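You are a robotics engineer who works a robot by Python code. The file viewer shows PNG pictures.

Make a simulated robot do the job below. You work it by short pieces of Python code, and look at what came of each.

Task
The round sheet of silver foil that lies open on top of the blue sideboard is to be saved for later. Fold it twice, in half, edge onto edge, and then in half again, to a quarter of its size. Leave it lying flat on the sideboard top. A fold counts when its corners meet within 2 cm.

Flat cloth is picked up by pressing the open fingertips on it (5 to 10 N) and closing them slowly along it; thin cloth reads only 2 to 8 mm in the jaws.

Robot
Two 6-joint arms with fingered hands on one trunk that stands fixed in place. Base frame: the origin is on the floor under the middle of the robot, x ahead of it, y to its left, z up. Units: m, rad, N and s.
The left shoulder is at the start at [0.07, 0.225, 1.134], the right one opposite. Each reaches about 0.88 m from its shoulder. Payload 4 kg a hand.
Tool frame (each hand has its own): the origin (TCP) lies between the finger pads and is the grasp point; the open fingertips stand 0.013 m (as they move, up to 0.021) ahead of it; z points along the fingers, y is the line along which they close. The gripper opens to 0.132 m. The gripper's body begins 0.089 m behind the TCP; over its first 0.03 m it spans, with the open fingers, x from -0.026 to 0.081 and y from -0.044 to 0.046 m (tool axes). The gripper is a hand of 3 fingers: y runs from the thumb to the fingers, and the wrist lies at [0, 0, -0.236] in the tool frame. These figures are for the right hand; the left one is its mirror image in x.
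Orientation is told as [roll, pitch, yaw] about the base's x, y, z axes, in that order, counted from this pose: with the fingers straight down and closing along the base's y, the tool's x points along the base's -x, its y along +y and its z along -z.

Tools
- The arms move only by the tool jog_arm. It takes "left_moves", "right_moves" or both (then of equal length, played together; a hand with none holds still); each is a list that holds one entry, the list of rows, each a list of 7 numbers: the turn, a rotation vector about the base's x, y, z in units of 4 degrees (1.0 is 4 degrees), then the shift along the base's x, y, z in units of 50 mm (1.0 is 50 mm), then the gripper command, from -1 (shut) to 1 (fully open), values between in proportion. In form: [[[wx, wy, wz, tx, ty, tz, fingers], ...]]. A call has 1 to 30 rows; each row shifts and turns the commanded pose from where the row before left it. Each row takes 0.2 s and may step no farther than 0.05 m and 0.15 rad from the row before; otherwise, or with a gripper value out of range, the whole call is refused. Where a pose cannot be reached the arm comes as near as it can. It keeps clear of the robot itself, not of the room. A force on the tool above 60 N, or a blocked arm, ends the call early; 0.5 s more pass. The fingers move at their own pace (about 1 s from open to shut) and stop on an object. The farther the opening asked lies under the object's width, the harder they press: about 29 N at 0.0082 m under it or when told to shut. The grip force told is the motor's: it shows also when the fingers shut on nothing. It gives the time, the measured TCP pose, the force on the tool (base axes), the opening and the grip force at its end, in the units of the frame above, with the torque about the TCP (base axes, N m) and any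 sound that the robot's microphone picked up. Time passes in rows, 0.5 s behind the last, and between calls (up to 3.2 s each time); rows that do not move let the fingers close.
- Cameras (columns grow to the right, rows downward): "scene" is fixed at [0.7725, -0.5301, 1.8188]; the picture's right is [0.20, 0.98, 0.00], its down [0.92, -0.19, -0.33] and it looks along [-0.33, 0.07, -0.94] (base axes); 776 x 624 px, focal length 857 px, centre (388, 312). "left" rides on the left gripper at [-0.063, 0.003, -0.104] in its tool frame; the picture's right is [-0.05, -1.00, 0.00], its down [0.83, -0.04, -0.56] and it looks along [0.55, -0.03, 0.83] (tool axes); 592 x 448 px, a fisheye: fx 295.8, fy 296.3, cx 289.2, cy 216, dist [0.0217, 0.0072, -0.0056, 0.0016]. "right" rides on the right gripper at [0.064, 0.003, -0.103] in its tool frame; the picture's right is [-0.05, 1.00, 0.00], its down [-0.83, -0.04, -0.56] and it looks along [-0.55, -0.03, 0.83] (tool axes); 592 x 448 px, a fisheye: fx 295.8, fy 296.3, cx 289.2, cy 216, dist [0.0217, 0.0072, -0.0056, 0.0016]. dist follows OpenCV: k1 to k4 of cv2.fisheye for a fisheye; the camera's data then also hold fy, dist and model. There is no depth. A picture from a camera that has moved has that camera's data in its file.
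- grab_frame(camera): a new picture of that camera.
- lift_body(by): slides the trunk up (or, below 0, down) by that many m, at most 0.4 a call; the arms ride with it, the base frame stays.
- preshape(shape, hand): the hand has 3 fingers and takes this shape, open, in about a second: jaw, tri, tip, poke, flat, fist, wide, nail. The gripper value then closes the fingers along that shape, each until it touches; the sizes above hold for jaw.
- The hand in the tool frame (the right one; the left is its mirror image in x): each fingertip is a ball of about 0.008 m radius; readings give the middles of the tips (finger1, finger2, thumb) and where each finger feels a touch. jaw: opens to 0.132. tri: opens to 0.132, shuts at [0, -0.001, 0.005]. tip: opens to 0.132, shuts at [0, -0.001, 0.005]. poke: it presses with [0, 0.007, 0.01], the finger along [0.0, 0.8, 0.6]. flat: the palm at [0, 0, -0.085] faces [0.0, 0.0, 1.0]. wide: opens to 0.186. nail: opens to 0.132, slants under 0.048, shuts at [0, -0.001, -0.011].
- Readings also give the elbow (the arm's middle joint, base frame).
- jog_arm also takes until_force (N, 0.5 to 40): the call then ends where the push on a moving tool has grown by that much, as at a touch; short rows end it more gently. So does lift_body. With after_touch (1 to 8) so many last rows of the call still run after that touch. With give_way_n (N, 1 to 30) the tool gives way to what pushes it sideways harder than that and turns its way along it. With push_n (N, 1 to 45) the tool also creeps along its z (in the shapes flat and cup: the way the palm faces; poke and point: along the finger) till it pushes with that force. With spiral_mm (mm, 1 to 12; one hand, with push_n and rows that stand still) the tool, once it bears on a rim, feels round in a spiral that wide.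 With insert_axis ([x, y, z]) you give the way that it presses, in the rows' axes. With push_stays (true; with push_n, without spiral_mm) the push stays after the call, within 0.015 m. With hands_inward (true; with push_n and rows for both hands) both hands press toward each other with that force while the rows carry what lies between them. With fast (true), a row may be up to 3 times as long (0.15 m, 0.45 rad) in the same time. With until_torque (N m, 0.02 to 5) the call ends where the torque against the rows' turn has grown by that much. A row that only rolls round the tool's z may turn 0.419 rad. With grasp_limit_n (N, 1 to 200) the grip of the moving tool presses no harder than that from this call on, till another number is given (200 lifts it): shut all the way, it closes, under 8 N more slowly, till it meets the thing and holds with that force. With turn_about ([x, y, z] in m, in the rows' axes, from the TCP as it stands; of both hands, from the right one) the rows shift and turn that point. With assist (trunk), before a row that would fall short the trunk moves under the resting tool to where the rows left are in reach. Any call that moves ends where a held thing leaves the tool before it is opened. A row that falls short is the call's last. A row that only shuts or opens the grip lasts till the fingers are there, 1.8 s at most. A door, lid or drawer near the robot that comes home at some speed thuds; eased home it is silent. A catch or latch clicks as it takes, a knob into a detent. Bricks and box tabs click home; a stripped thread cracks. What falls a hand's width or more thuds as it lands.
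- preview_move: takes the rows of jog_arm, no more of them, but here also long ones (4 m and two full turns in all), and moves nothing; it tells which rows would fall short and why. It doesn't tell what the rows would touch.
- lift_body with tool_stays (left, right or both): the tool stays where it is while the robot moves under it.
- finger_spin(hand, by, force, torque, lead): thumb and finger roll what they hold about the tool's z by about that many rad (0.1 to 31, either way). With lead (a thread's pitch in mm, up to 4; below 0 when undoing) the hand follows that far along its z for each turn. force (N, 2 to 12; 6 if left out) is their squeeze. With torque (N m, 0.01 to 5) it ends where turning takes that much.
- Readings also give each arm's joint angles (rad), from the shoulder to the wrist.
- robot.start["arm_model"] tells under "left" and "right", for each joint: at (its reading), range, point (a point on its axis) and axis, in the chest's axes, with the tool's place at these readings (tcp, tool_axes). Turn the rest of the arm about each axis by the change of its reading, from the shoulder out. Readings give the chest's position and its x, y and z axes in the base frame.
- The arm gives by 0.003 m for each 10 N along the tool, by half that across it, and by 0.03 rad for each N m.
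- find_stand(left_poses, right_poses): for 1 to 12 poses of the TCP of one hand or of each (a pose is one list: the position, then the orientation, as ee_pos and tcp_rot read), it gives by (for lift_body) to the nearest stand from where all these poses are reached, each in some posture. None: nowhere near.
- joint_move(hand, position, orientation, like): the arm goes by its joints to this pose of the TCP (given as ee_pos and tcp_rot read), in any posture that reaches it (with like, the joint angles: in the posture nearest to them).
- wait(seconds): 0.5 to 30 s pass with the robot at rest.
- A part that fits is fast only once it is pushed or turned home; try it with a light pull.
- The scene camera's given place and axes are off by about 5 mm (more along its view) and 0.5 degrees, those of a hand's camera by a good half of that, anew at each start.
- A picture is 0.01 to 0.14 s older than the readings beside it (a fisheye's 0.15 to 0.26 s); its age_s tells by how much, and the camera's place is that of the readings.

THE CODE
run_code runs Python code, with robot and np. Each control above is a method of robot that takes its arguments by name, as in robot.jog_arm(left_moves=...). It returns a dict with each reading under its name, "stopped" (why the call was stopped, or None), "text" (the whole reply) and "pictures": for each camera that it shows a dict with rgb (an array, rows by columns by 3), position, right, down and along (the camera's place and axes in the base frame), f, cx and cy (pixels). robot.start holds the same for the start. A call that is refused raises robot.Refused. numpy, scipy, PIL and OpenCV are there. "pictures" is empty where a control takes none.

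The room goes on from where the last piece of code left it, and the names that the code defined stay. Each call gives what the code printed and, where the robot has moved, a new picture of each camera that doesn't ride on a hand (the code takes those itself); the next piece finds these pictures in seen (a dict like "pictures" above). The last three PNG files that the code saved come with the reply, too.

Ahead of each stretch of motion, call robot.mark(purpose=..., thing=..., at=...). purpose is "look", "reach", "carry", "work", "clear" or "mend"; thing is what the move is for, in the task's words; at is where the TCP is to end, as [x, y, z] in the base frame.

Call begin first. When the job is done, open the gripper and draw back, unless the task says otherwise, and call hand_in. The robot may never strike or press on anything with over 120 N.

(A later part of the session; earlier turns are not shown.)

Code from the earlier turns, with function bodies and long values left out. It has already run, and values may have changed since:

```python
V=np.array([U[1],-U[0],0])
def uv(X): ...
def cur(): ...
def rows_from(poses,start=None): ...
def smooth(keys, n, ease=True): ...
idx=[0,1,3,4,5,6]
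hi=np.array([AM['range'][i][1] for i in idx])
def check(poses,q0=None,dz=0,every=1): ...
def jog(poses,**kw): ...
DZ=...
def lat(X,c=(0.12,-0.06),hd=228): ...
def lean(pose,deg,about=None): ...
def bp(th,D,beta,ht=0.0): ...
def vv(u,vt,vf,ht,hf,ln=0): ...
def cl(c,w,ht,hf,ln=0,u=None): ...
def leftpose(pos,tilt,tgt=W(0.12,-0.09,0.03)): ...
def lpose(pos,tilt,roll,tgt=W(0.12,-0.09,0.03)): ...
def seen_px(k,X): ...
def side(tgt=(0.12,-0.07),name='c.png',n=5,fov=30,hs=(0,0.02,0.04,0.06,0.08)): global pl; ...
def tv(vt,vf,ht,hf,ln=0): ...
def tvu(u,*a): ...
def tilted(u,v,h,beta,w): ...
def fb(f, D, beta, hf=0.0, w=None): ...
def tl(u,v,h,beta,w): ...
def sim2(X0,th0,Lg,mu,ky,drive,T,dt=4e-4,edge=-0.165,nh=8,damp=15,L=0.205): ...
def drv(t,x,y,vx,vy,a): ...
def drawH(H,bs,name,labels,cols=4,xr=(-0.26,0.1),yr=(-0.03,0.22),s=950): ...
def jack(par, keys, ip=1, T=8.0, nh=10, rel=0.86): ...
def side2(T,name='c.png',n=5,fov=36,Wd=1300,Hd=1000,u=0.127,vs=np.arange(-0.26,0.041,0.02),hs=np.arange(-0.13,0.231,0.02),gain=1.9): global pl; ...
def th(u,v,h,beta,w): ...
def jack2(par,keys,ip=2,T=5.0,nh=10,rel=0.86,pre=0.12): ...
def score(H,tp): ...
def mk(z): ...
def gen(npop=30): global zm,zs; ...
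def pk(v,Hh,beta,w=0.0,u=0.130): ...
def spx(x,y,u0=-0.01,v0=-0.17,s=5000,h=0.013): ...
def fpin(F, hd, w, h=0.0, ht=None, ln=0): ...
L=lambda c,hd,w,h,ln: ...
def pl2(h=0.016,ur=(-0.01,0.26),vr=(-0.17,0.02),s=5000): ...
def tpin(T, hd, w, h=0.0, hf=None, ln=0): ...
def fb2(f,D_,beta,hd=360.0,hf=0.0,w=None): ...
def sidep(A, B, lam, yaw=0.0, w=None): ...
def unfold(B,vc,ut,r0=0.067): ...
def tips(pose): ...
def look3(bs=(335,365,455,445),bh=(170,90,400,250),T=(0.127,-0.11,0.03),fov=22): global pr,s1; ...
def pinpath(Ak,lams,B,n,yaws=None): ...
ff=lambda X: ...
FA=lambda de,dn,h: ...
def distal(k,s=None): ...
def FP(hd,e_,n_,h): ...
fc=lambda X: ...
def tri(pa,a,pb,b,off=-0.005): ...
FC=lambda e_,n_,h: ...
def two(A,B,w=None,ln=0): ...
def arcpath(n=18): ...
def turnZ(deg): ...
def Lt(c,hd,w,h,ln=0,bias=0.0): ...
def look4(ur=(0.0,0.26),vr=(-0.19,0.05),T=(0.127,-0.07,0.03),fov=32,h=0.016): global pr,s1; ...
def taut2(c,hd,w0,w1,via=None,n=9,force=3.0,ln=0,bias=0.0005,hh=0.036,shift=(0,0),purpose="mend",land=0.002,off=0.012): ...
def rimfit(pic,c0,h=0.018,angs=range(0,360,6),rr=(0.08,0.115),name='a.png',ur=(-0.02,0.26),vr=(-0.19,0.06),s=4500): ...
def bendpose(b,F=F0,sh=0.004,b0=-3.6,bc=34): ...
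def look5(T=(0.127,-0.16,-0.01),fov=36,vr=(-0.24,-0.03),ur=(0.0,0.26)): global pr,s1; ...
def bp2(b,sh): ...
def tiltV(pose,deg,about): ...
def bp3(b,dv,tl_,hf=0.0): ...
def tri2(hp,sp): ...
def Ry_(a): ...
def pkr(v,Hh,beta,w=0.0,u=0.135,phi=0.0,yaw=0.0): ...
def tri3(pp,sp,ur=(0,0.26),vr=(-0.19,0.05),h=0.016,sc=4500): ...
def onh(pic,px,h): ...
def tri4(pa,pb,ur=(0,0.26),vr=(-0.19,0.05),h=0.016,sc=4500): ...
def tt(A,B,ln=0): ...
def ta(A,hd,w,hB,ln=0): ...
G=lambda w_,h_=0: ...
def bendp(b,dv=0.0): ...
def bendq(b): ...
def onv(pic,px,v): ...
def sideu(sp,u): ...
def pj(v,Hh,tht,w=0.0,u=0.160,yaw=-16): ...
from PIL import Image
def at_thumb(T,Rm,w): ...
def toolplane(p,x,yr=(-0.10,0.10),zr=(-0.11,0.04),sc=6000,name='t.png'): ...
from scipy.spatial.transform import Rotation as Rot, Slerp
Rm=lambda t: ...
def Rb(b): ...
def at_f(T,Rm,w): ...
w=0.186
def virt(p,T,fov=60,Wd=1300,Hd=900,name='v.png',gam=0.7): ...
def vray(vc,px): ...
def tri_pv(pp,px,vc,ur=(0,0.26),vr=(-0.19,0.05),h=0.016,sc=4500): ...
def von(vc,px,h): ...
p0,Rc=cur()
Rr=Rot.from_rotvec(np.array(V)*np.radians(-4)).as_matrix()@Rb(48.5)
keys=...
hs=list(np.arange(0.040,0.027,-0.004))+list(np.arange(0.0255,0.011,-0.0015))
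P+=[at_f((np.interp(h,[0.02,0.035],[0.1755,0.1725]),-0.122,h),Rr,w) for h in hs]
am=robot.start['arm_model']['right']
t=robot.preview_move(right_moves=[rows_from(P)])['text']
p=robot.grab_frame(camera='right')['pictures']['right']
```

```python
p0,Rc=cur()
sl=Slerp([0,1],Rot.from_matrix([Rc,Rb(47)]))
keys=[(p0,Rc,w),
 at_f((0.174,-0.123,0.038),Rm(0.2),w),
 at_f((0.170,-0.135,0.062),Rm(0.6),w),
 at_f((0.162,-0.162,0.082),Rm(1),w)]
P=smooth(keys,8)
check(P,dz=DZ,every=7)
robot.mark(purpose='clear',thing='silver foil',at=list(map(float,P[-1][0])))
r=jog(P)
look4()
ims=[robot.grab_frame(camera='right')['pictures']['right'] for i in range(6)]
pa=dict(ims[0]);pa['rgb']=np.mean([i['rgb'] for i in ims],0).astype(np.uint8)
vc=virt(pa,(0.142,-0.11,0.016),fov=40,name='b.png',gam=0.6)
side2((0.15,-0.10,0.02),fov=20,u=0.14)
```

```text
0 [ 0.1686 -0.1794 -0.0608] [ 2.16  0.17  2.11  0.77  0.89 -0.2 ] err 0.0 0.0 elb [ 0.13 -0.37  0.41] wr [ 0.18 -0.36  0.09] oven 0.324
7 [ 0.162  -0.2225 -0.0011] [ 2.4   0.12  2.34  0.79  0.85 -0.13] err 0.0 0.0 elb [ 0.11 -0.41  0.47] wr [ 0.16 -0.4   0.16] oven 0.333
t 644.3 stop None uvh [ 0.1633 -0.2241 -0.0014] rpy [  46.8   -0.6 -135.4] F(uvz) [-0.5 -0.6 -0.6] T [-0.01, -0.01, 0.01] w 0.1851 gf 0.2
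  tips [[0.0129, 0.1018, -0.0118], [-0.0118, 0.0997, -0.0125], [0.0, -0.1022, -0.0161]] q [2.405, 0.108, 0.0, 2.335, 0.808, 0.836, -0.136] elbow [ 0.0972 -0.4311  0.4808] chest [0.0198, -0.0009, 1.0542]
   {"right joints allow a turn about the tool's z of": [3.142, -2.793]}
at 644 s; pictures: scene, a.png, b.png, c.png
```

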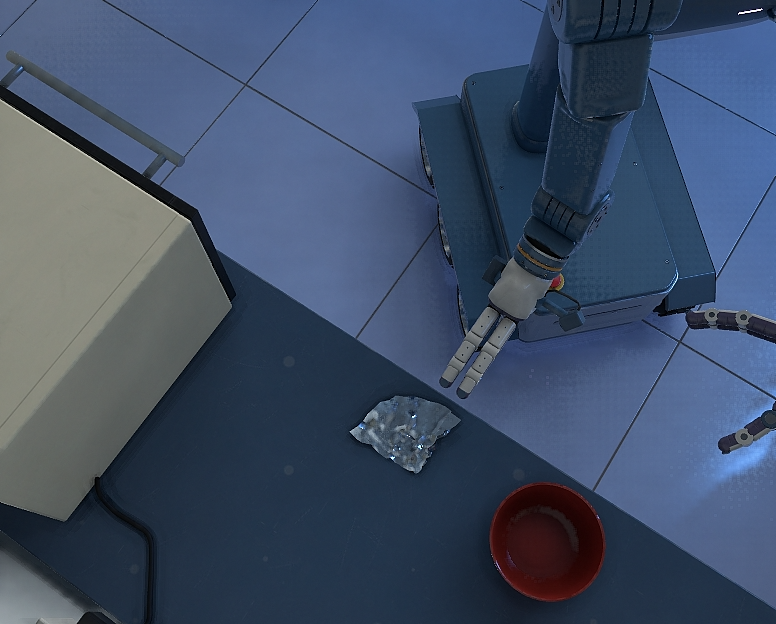

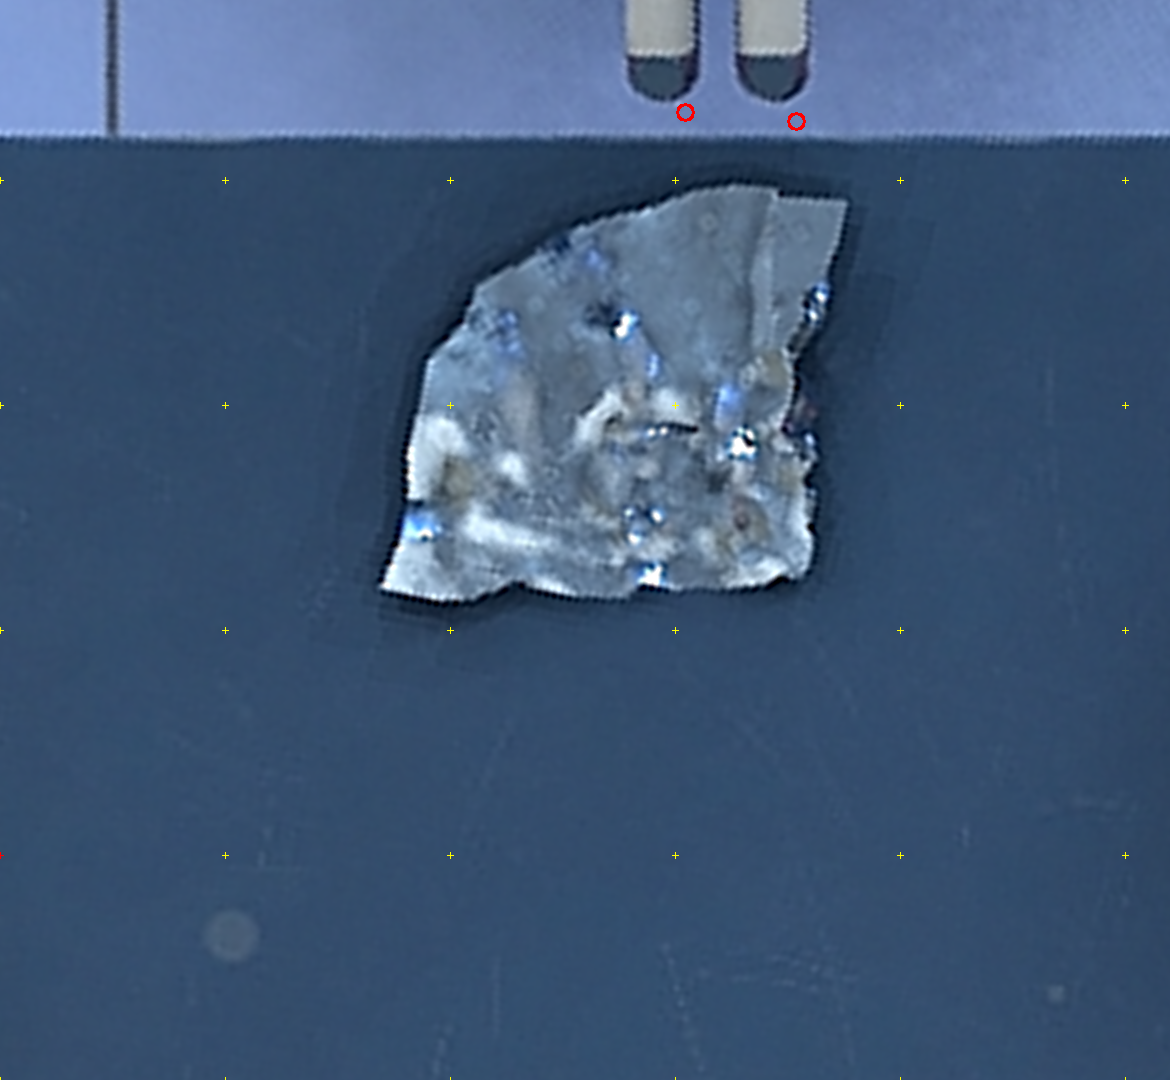

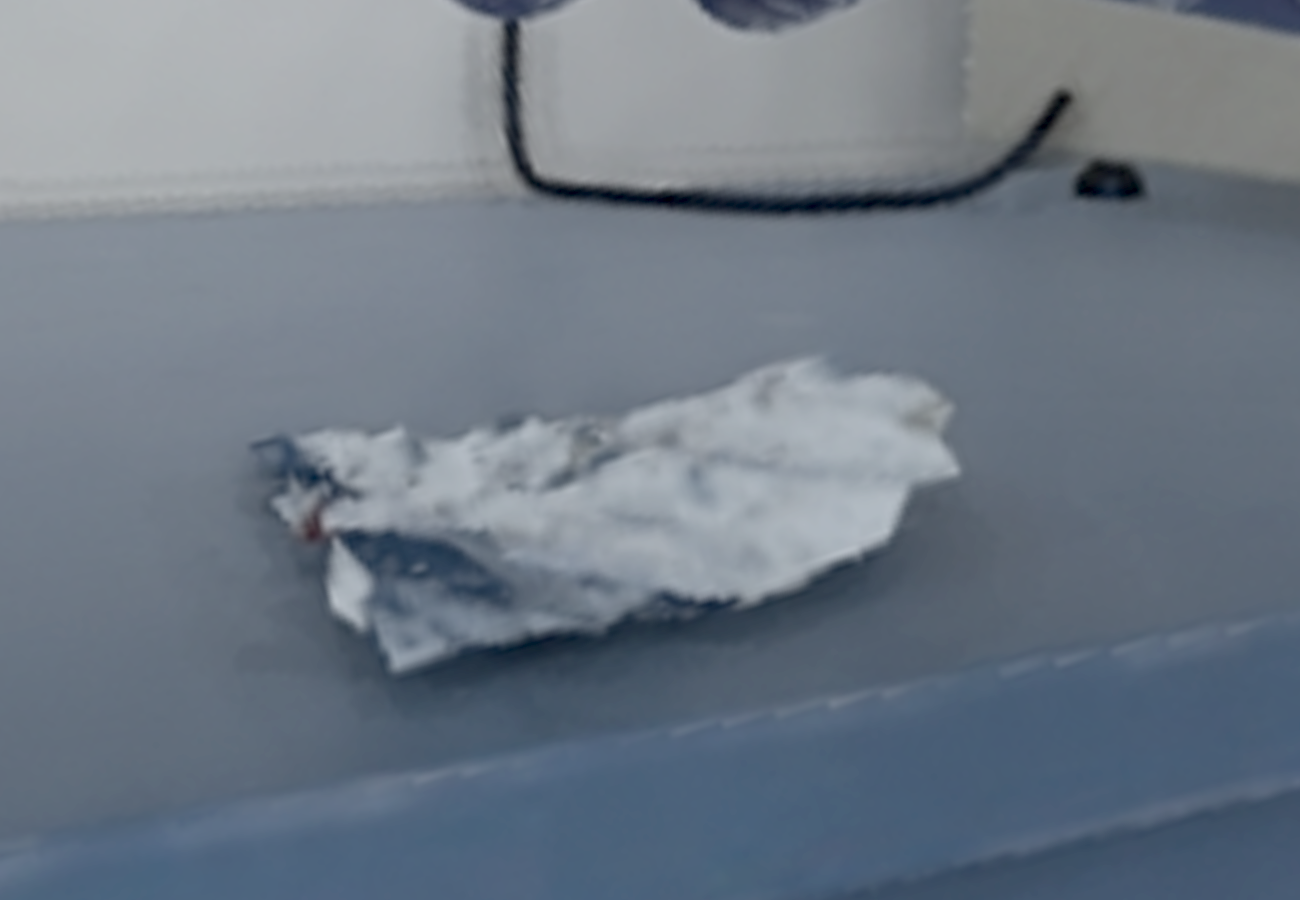

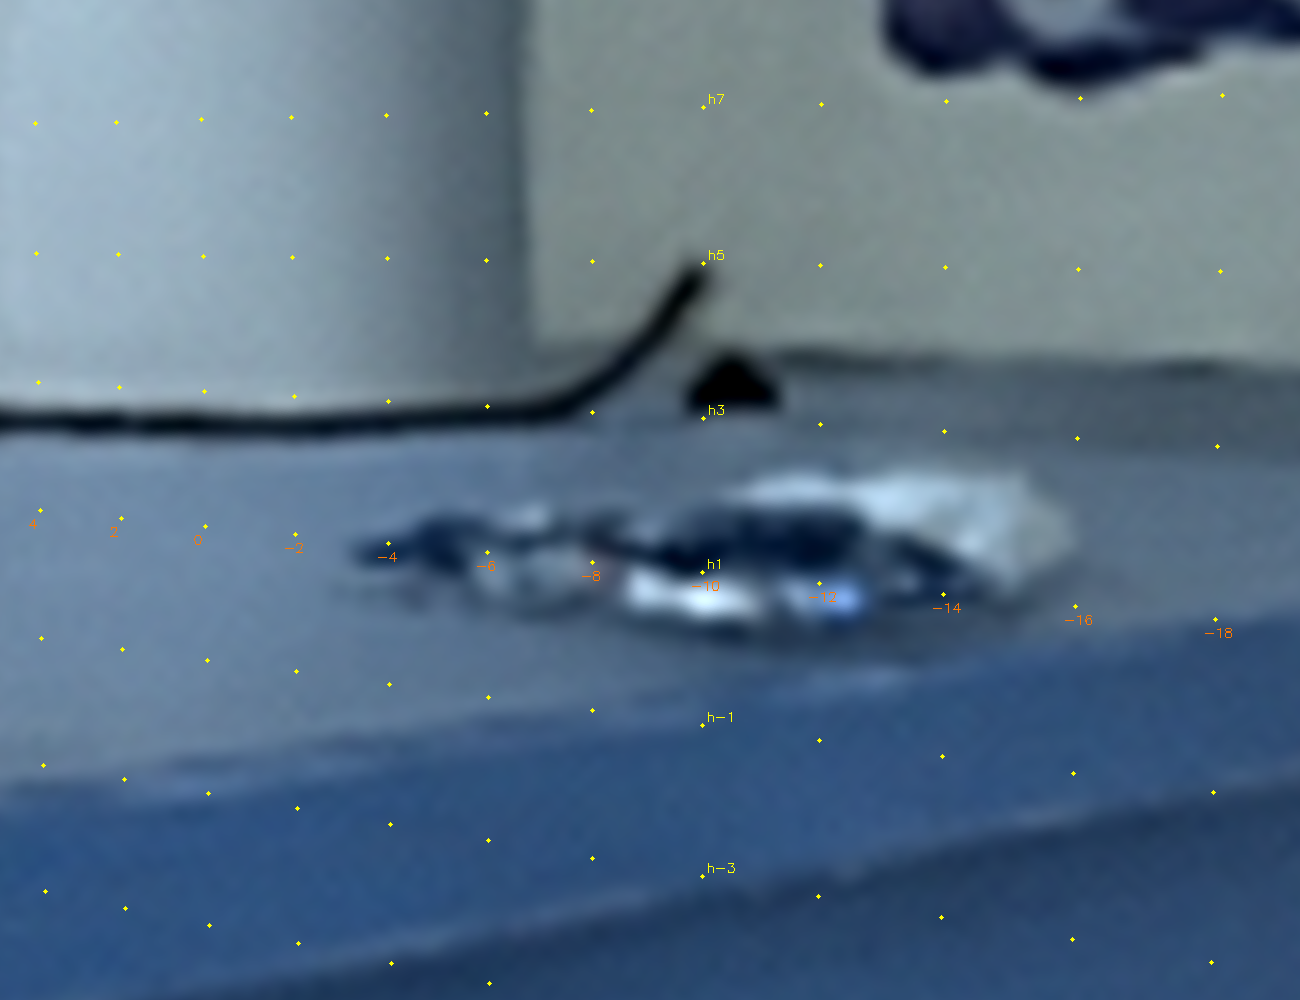

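```python
print(uv(vc['c0']))
for px in [(335,530),(350,528),(380,530)]:
    print('upper',px,tri_pv((848,201),px,vc))
print('lower',tri_pv((846,205),(395,673),vc))
for h in (0.008,0.010,0.012,0.015): print('lower',von(vc,(395,673),h))
print('centre',tri_pv((805,575),(252,445),vc))
print('crease end',tri_pv((382,588),(822,355),vc))
print('rim a',tri_pv((428,358),(955,405),vc))
print('rim b',tri_pv((477,288),(960,472),vc))
print('rim c',tri_pv((560,237),(890,542),vc))
print('rim d',tri_pv((778,190),(505,575),vc))
ims=[robot.grab_frame(camera='right')['pictures']['right'] for i in range(12)]
pa=dict(ims[0]);pa['rgb']=np.mean([i['rgb'] for i in ims],0).astype(np.uint8)
vc2=virt(pa,(0.172,-0.135,0.016),fov=22,name='b.png',gam=0.8)
for px in [(650,520),(690,510),(720,515),(900,470),(1020,472)]:
    print(px,[np.round(sideu(px,u),4) for u in (0.09,0.10,0.18,0.19)])
```

```text
[[ 0.2273 -0.2962  0.0703]]
upper (335, 530) (array([ 0.1887, -0.144 ,  0.0219]), array([ 0.1889, -0.1439,  0.0219]))
upper (350, 528) (array([ 0.1887, -0.144 ,  0.0219]), array([ 0.1876, -0.1442,  0.022 ]))
upper (380, 530) (array([ 0.1887, -0.1441,  0.0213]), array([ 0.185 , -0.145 ,  0.0217]))
lower (array([ 0.1876, -0.1463,  0.0081]), array([ 0.1847, -0.147 ,  0.0084]))
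lower [ 0.1844 -0.146   0.008 ]
lower [ 0.1858 -0.1508  0.01  ]
lower [ 0.1872 -0.1556  0.012 ]
lower [ 0.1892 -0.1628  0.015 ]
centre (array([ 0.1785, -0.0632,  0.0096]), array([ 0.1793, -0.063 ,  0.0095]))
crease end (array([ 0.0845, -0.0597,  0.0138]), array([ 0.0883, -0.0577,  0.0129]))
rim a (array([ 0.0953, -0.1102,  0.0175]), array([ 0.098 , -0.1085,  0.0168]))
rim b (array([ 0.1057, -0.1265,  0.0138]), array([ 0.1082, -0.125 ,  0.0132]))
rim c (array([ 0.1239, -0.1385,  0.0108]), array([ 0.1257, -0.1375,  0.0104]))
rim d (array([ 0.1729, -0.1476,  0.0166]), array([ 0.1739, -0.1473,  0.0165]))
(650, 520) [array([ 0.09  , -0.0434,  0.0104]), array([ 0.1   , -0.0528,  0.0116]), array([ 0.18  , -0.1283,  0.021 ]), array([ 0.19  , -0.1377,  0.0221])]
(690, 510) [array([ 0.09  , -0.0516,  0.0123]), array([ 0.1   , -0.0608,  0.0135]), array([ 0.18  , -0.1346,  0.0225]), array([ 0.19  , -0.1438,  0.0236])]
(720, 515) [array([ 0.09  , -0.0576,  0.0119]), array([ 0.1   , -0.0667,  0.0131]), array([ 0.18  , -0.1393,  0.0222]), array([ 0.19  , -0.1484,  0.0233])]
(900, 470) [array([ 0.09  , -0.0918,  0.0203]), array([ 0.1   , -0.1001,  0.0212]), array([ 0.18  , -0.1658,  0.0287]), array([ 0.19  , -0.1741,  0.0296])]
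(1020, 472) [array([ 0.09  , -0.1131,  0.0211]), array([ 0.1   , -0.1208,  0.022 ]), array([ 0.18  , -0.1823,  0.0293]), array([ 0.19  , -0.19  ,  0.0302])]
at 644 s; pictures: b.png
```

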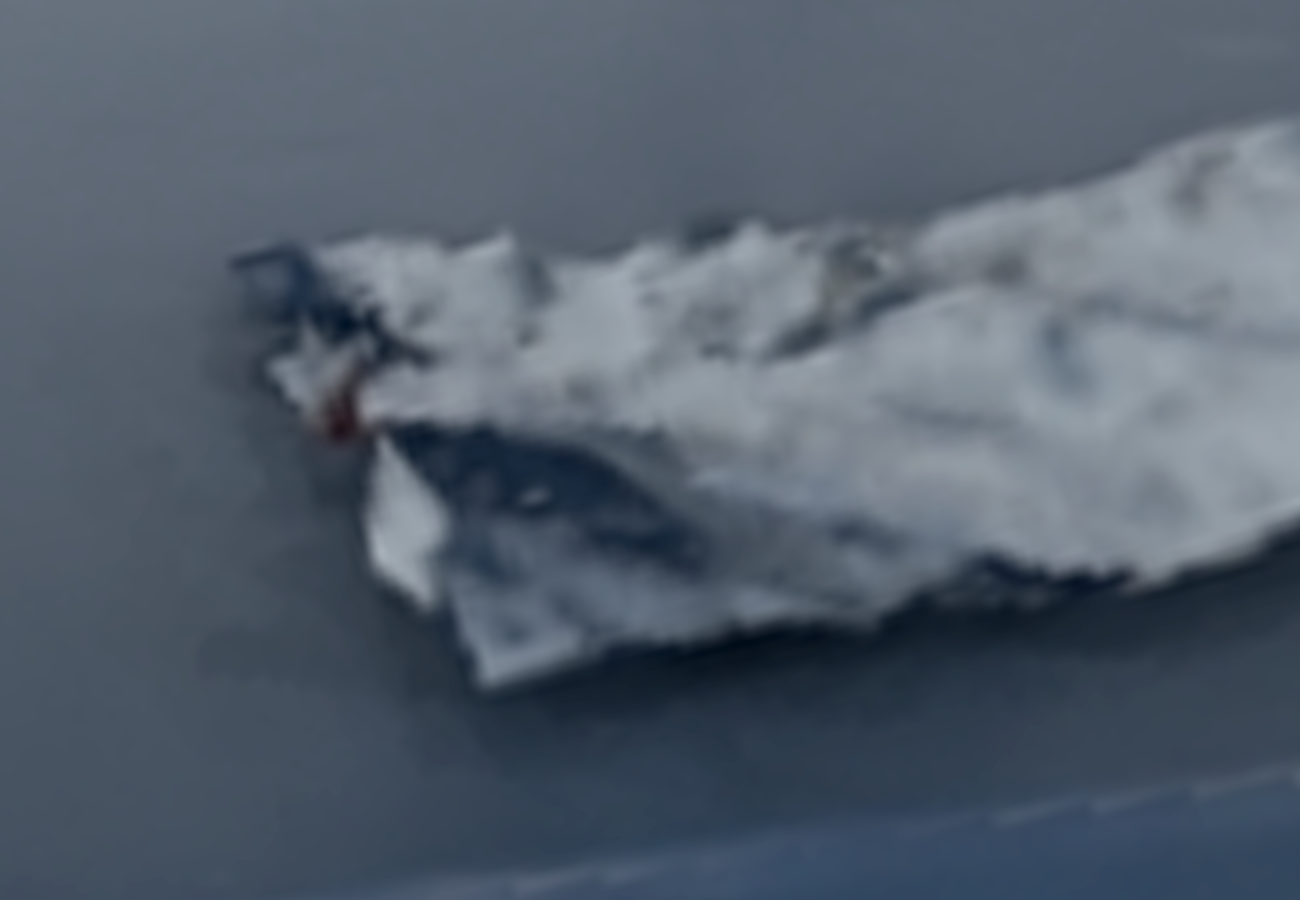

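```python
p0,Rc=cur()
keys=[(p0,Rc,w),at_f((0.168,-0.172,0.125),Rb(49),w),at_f((0.175,-0.180,0.175),Rb(52),w)]
P=smooth(keys,8)
check(P,dz=DZ,every=7)
t=robot.preview_move(right_moves=[rows_from(P)])['text'];print(t)
assert 'every row is in reach' in t
robot.mark(purpose='clear',thing='silver foil',at=list(map(float,P[-1][0])))
r=jog(P)
robot.wait(seconds=2)
s0=robot.start['pictures']['scene']['rgb'];s1=robot.grab_frame(camera='scene')['pictures']['scene']['rgb']
look4()
Image.fromarray(np.hstack([s0,s1])).save('b.png')
side2((0.15,-0.10,0.02),fov=20,u=0.14)
```

```text
0 [ 0.1641 -0.2252  0.0058] [ 2.43  0.08  2.34  0.82  0.82 -0.13] err 0.0 0.0 elb [ 0.12 -0.42  0.48] wr [ 0.17 -0.4   0.17] oven 0.336
7 [ 0.175 -0.233  0.087] [ 2.68 -0.11  2.42  0.98  0.69 -0.18] err 0.0 0.0 elb [ 0.12 -0.51  0.53] wr [ 0.17 -0.42  0.23] oven 0.352
every row is in reach
right fingertips at the last pose, as now bent (base frame): [[0.546, -0.378, 0.964], [0.528, -0.394, 0.963], [0.448, -0.294, 0.806]]
t 646.3 stop None uvh [ 0.1733 -0.2327  0.0868] rpy [  51.9    0.3 -135.3] F(uvz) [-0.7 -0.3  0.3] T [-0.03, 0.01, 0.02] w 0.1851 gf 0.1
  tips [[0.0129, 0.1018, -0.0118], [-0.0118, 0.0997, -0.0125], [0.0, -0.1022, -0.0161]] q [2.679, -0.08, 0.0, 2.424, 0.969, 0.703, -0.185] elbow [ 0.0927 -0.5202  0.5391] chest [0.0196, -0.0006, 1.0542]
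   {"right joints allow a turn about the tool's z of": [3.142, -2.793]}
Traceback (most recent call last):
  File "code318", line 12, in <module>
    Image.fromarray(np.hstack([s0,s1])).save('b.png')
                    ~~~~~~~~~^^^^^^^^^
ValueError: all the input arrays must have same number of dimensions, but the array at index 0 has 3 dimension(s) and the array at index 1 has 1 dimension(s)
at 648 s; pictures: scene, a.png, b.png, c.png
```

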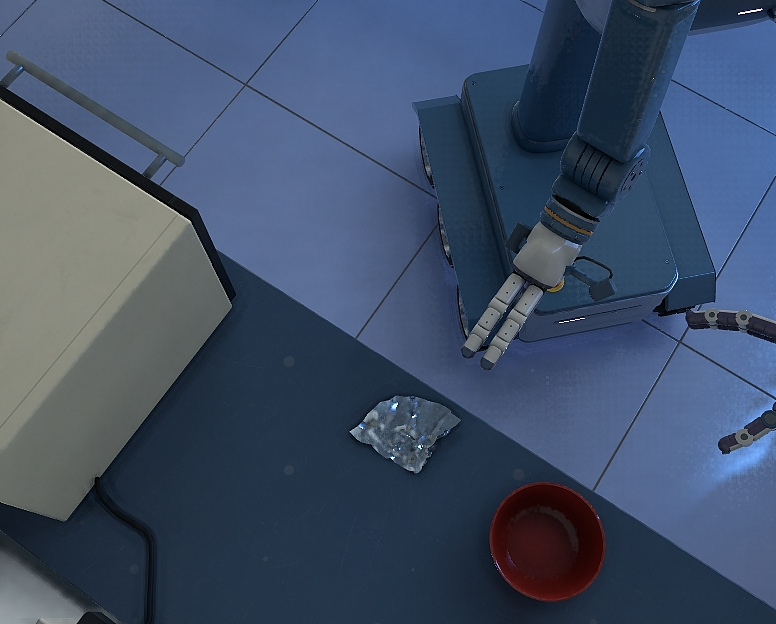

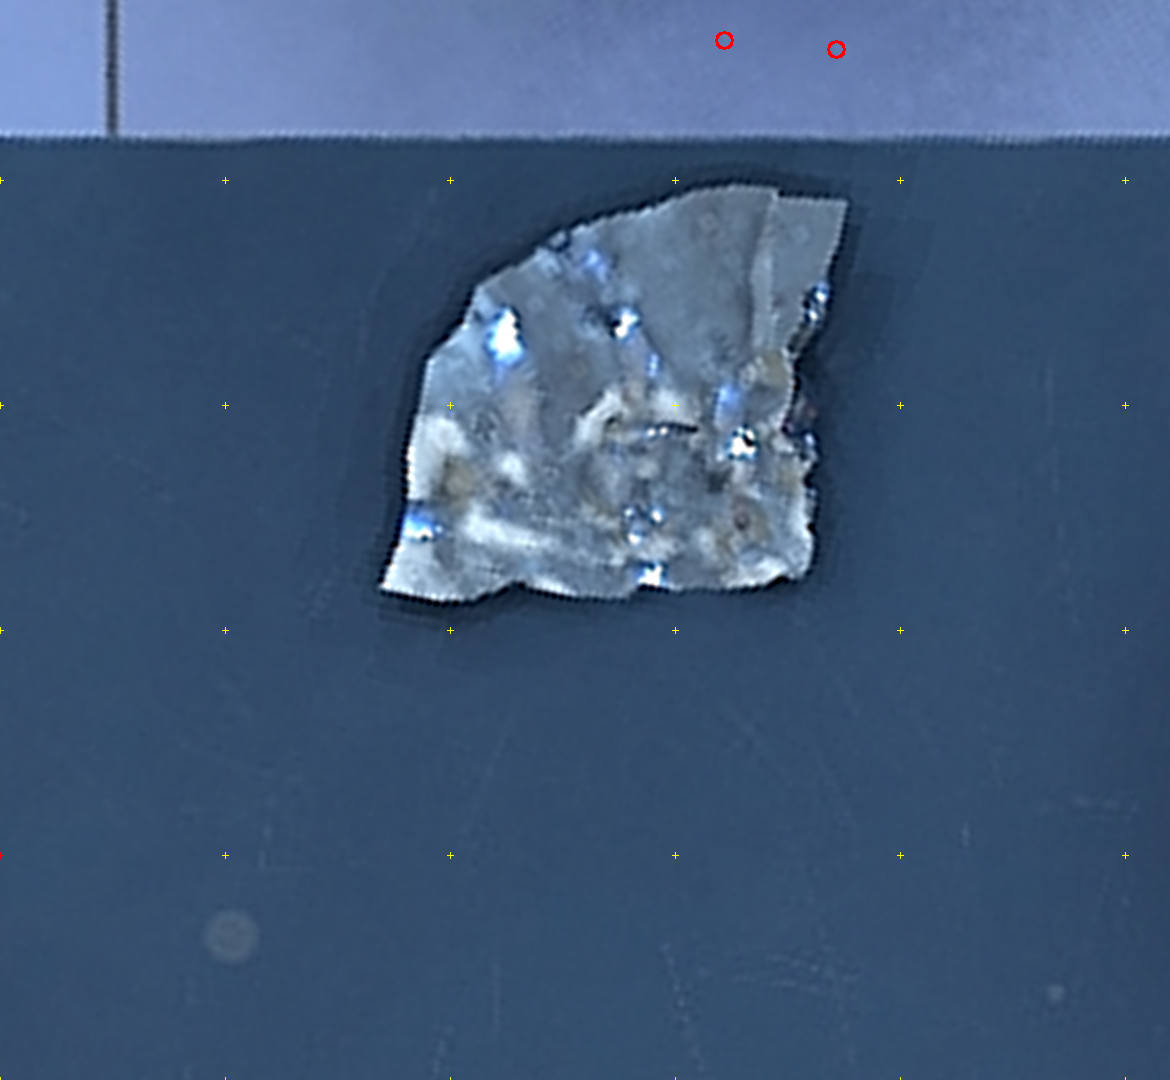

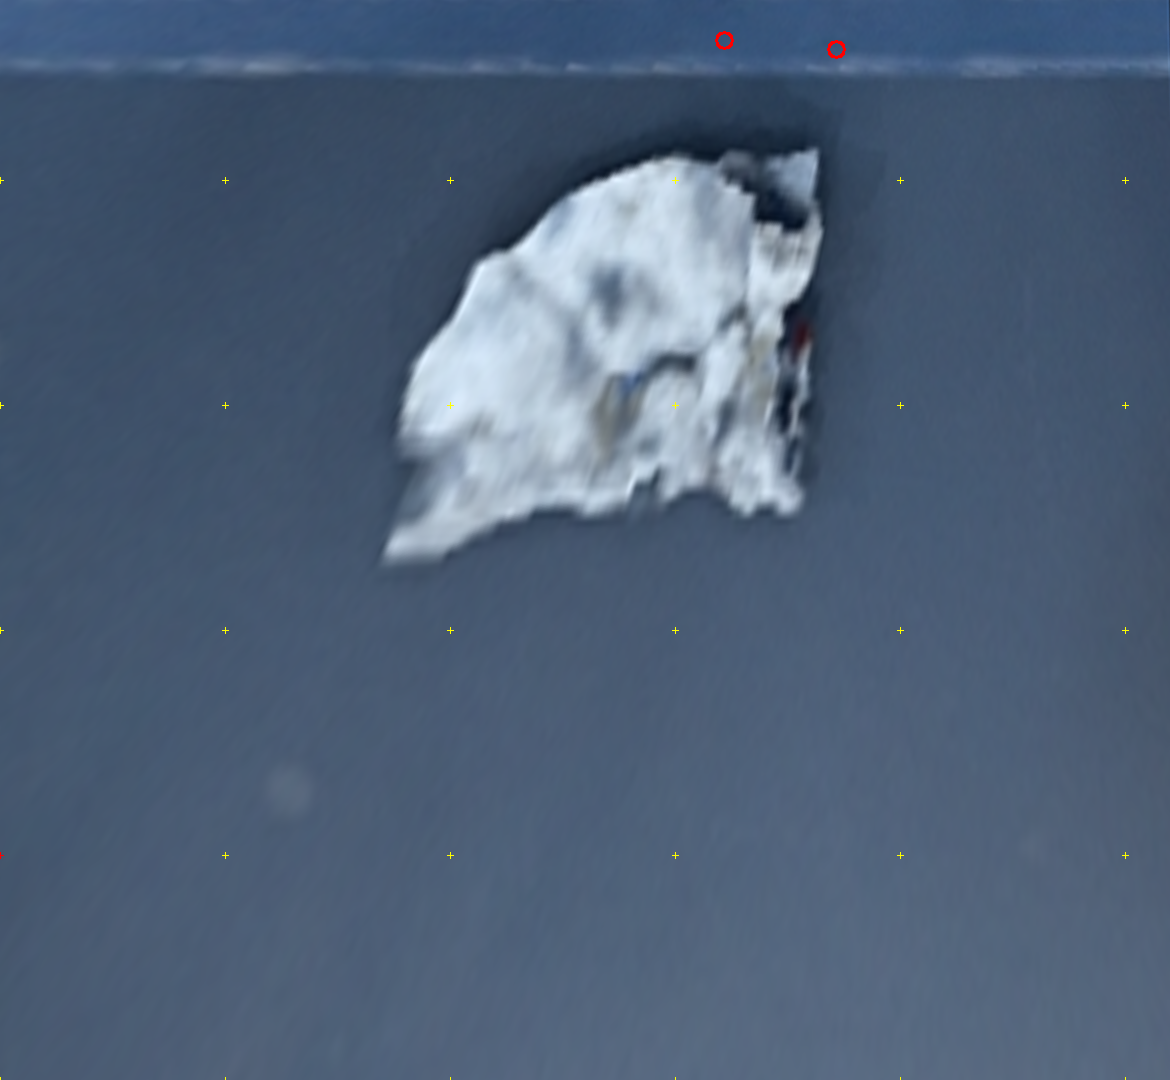

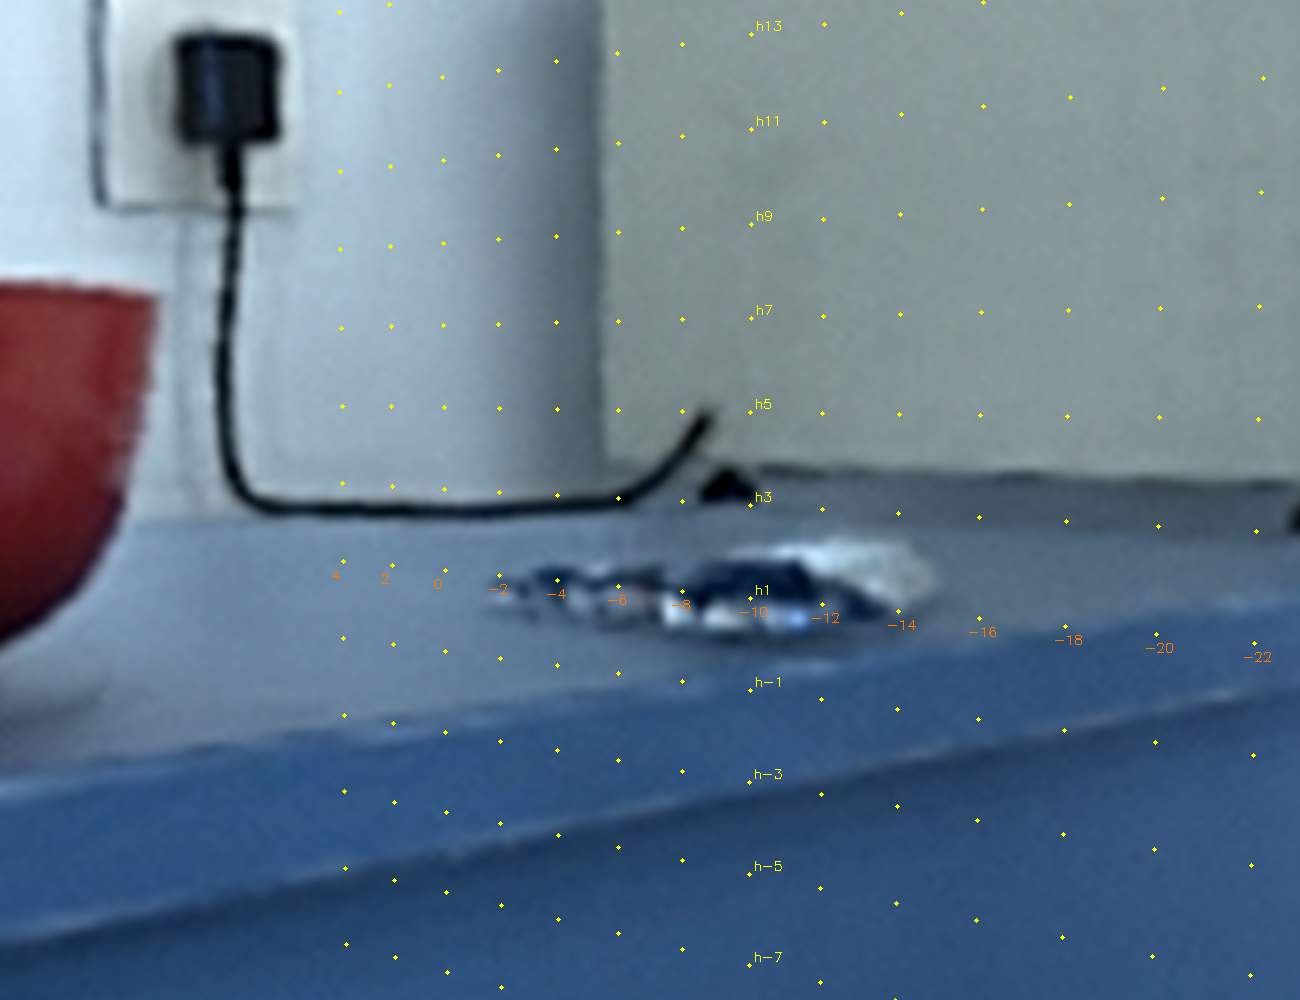

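```python
A0=robot.start['pictures']['scene']['rgb'];A1=robot.grab_frame(camera='scene')['pictures']['scene']['rgb']
Image.fromarray(np.hstack([A0,A1])).save('cmp.png')
ua=np.mean(tri4((848,201),(820,228)),0);la=np.mean(tri4((840,205),(818,150)),0)
print(ua,la,np.linalg.norm(ua-la),np.linalg.norm((ua-la)[:2]))
poly=np.array([(382,588),(405,505),(410,440),(428,358),(477,288),(560,237),(650,207),(735,185),(778,190),(848,201),(828,300),(797,360),(818,455),(812,560),(795,580),(640,592),(520,585),(460,601)],float)/4500
ar=0.5*abs(np.dot(poly[:,0],np.roll(poly[:,1],1))-np.dot(poly[:,1],np.roll(poly[:,0],1)))
print(ar, ar/(np.pi*0.0985**2))
```

```text
[ 0.18525 -0.1479   0.02275] [ 0.1816 -0.1502  0.0105] 0.012987493984599193 0.0043142206712221175
0.007145802469135792 0.23443835920971573
at 648 s; pictures: cmp.png
```

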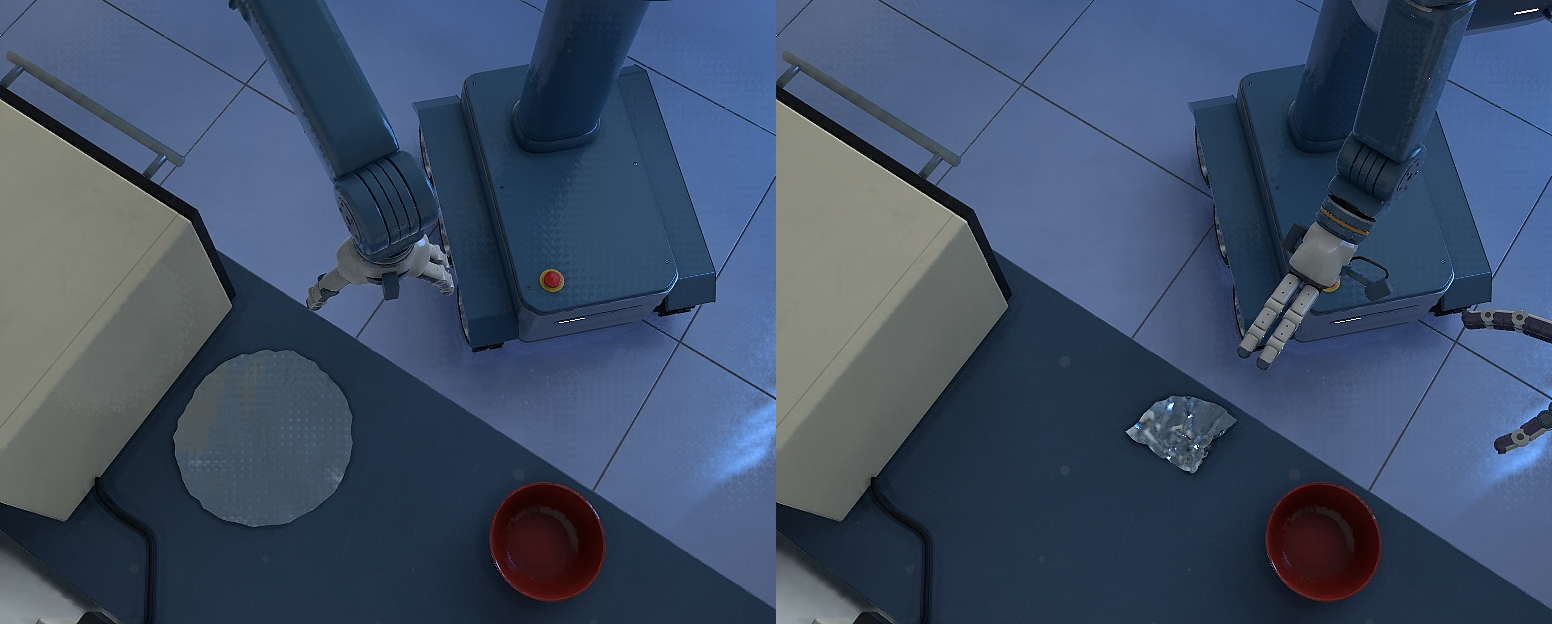

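Request:
hand_in()

```text
Handed in.
```

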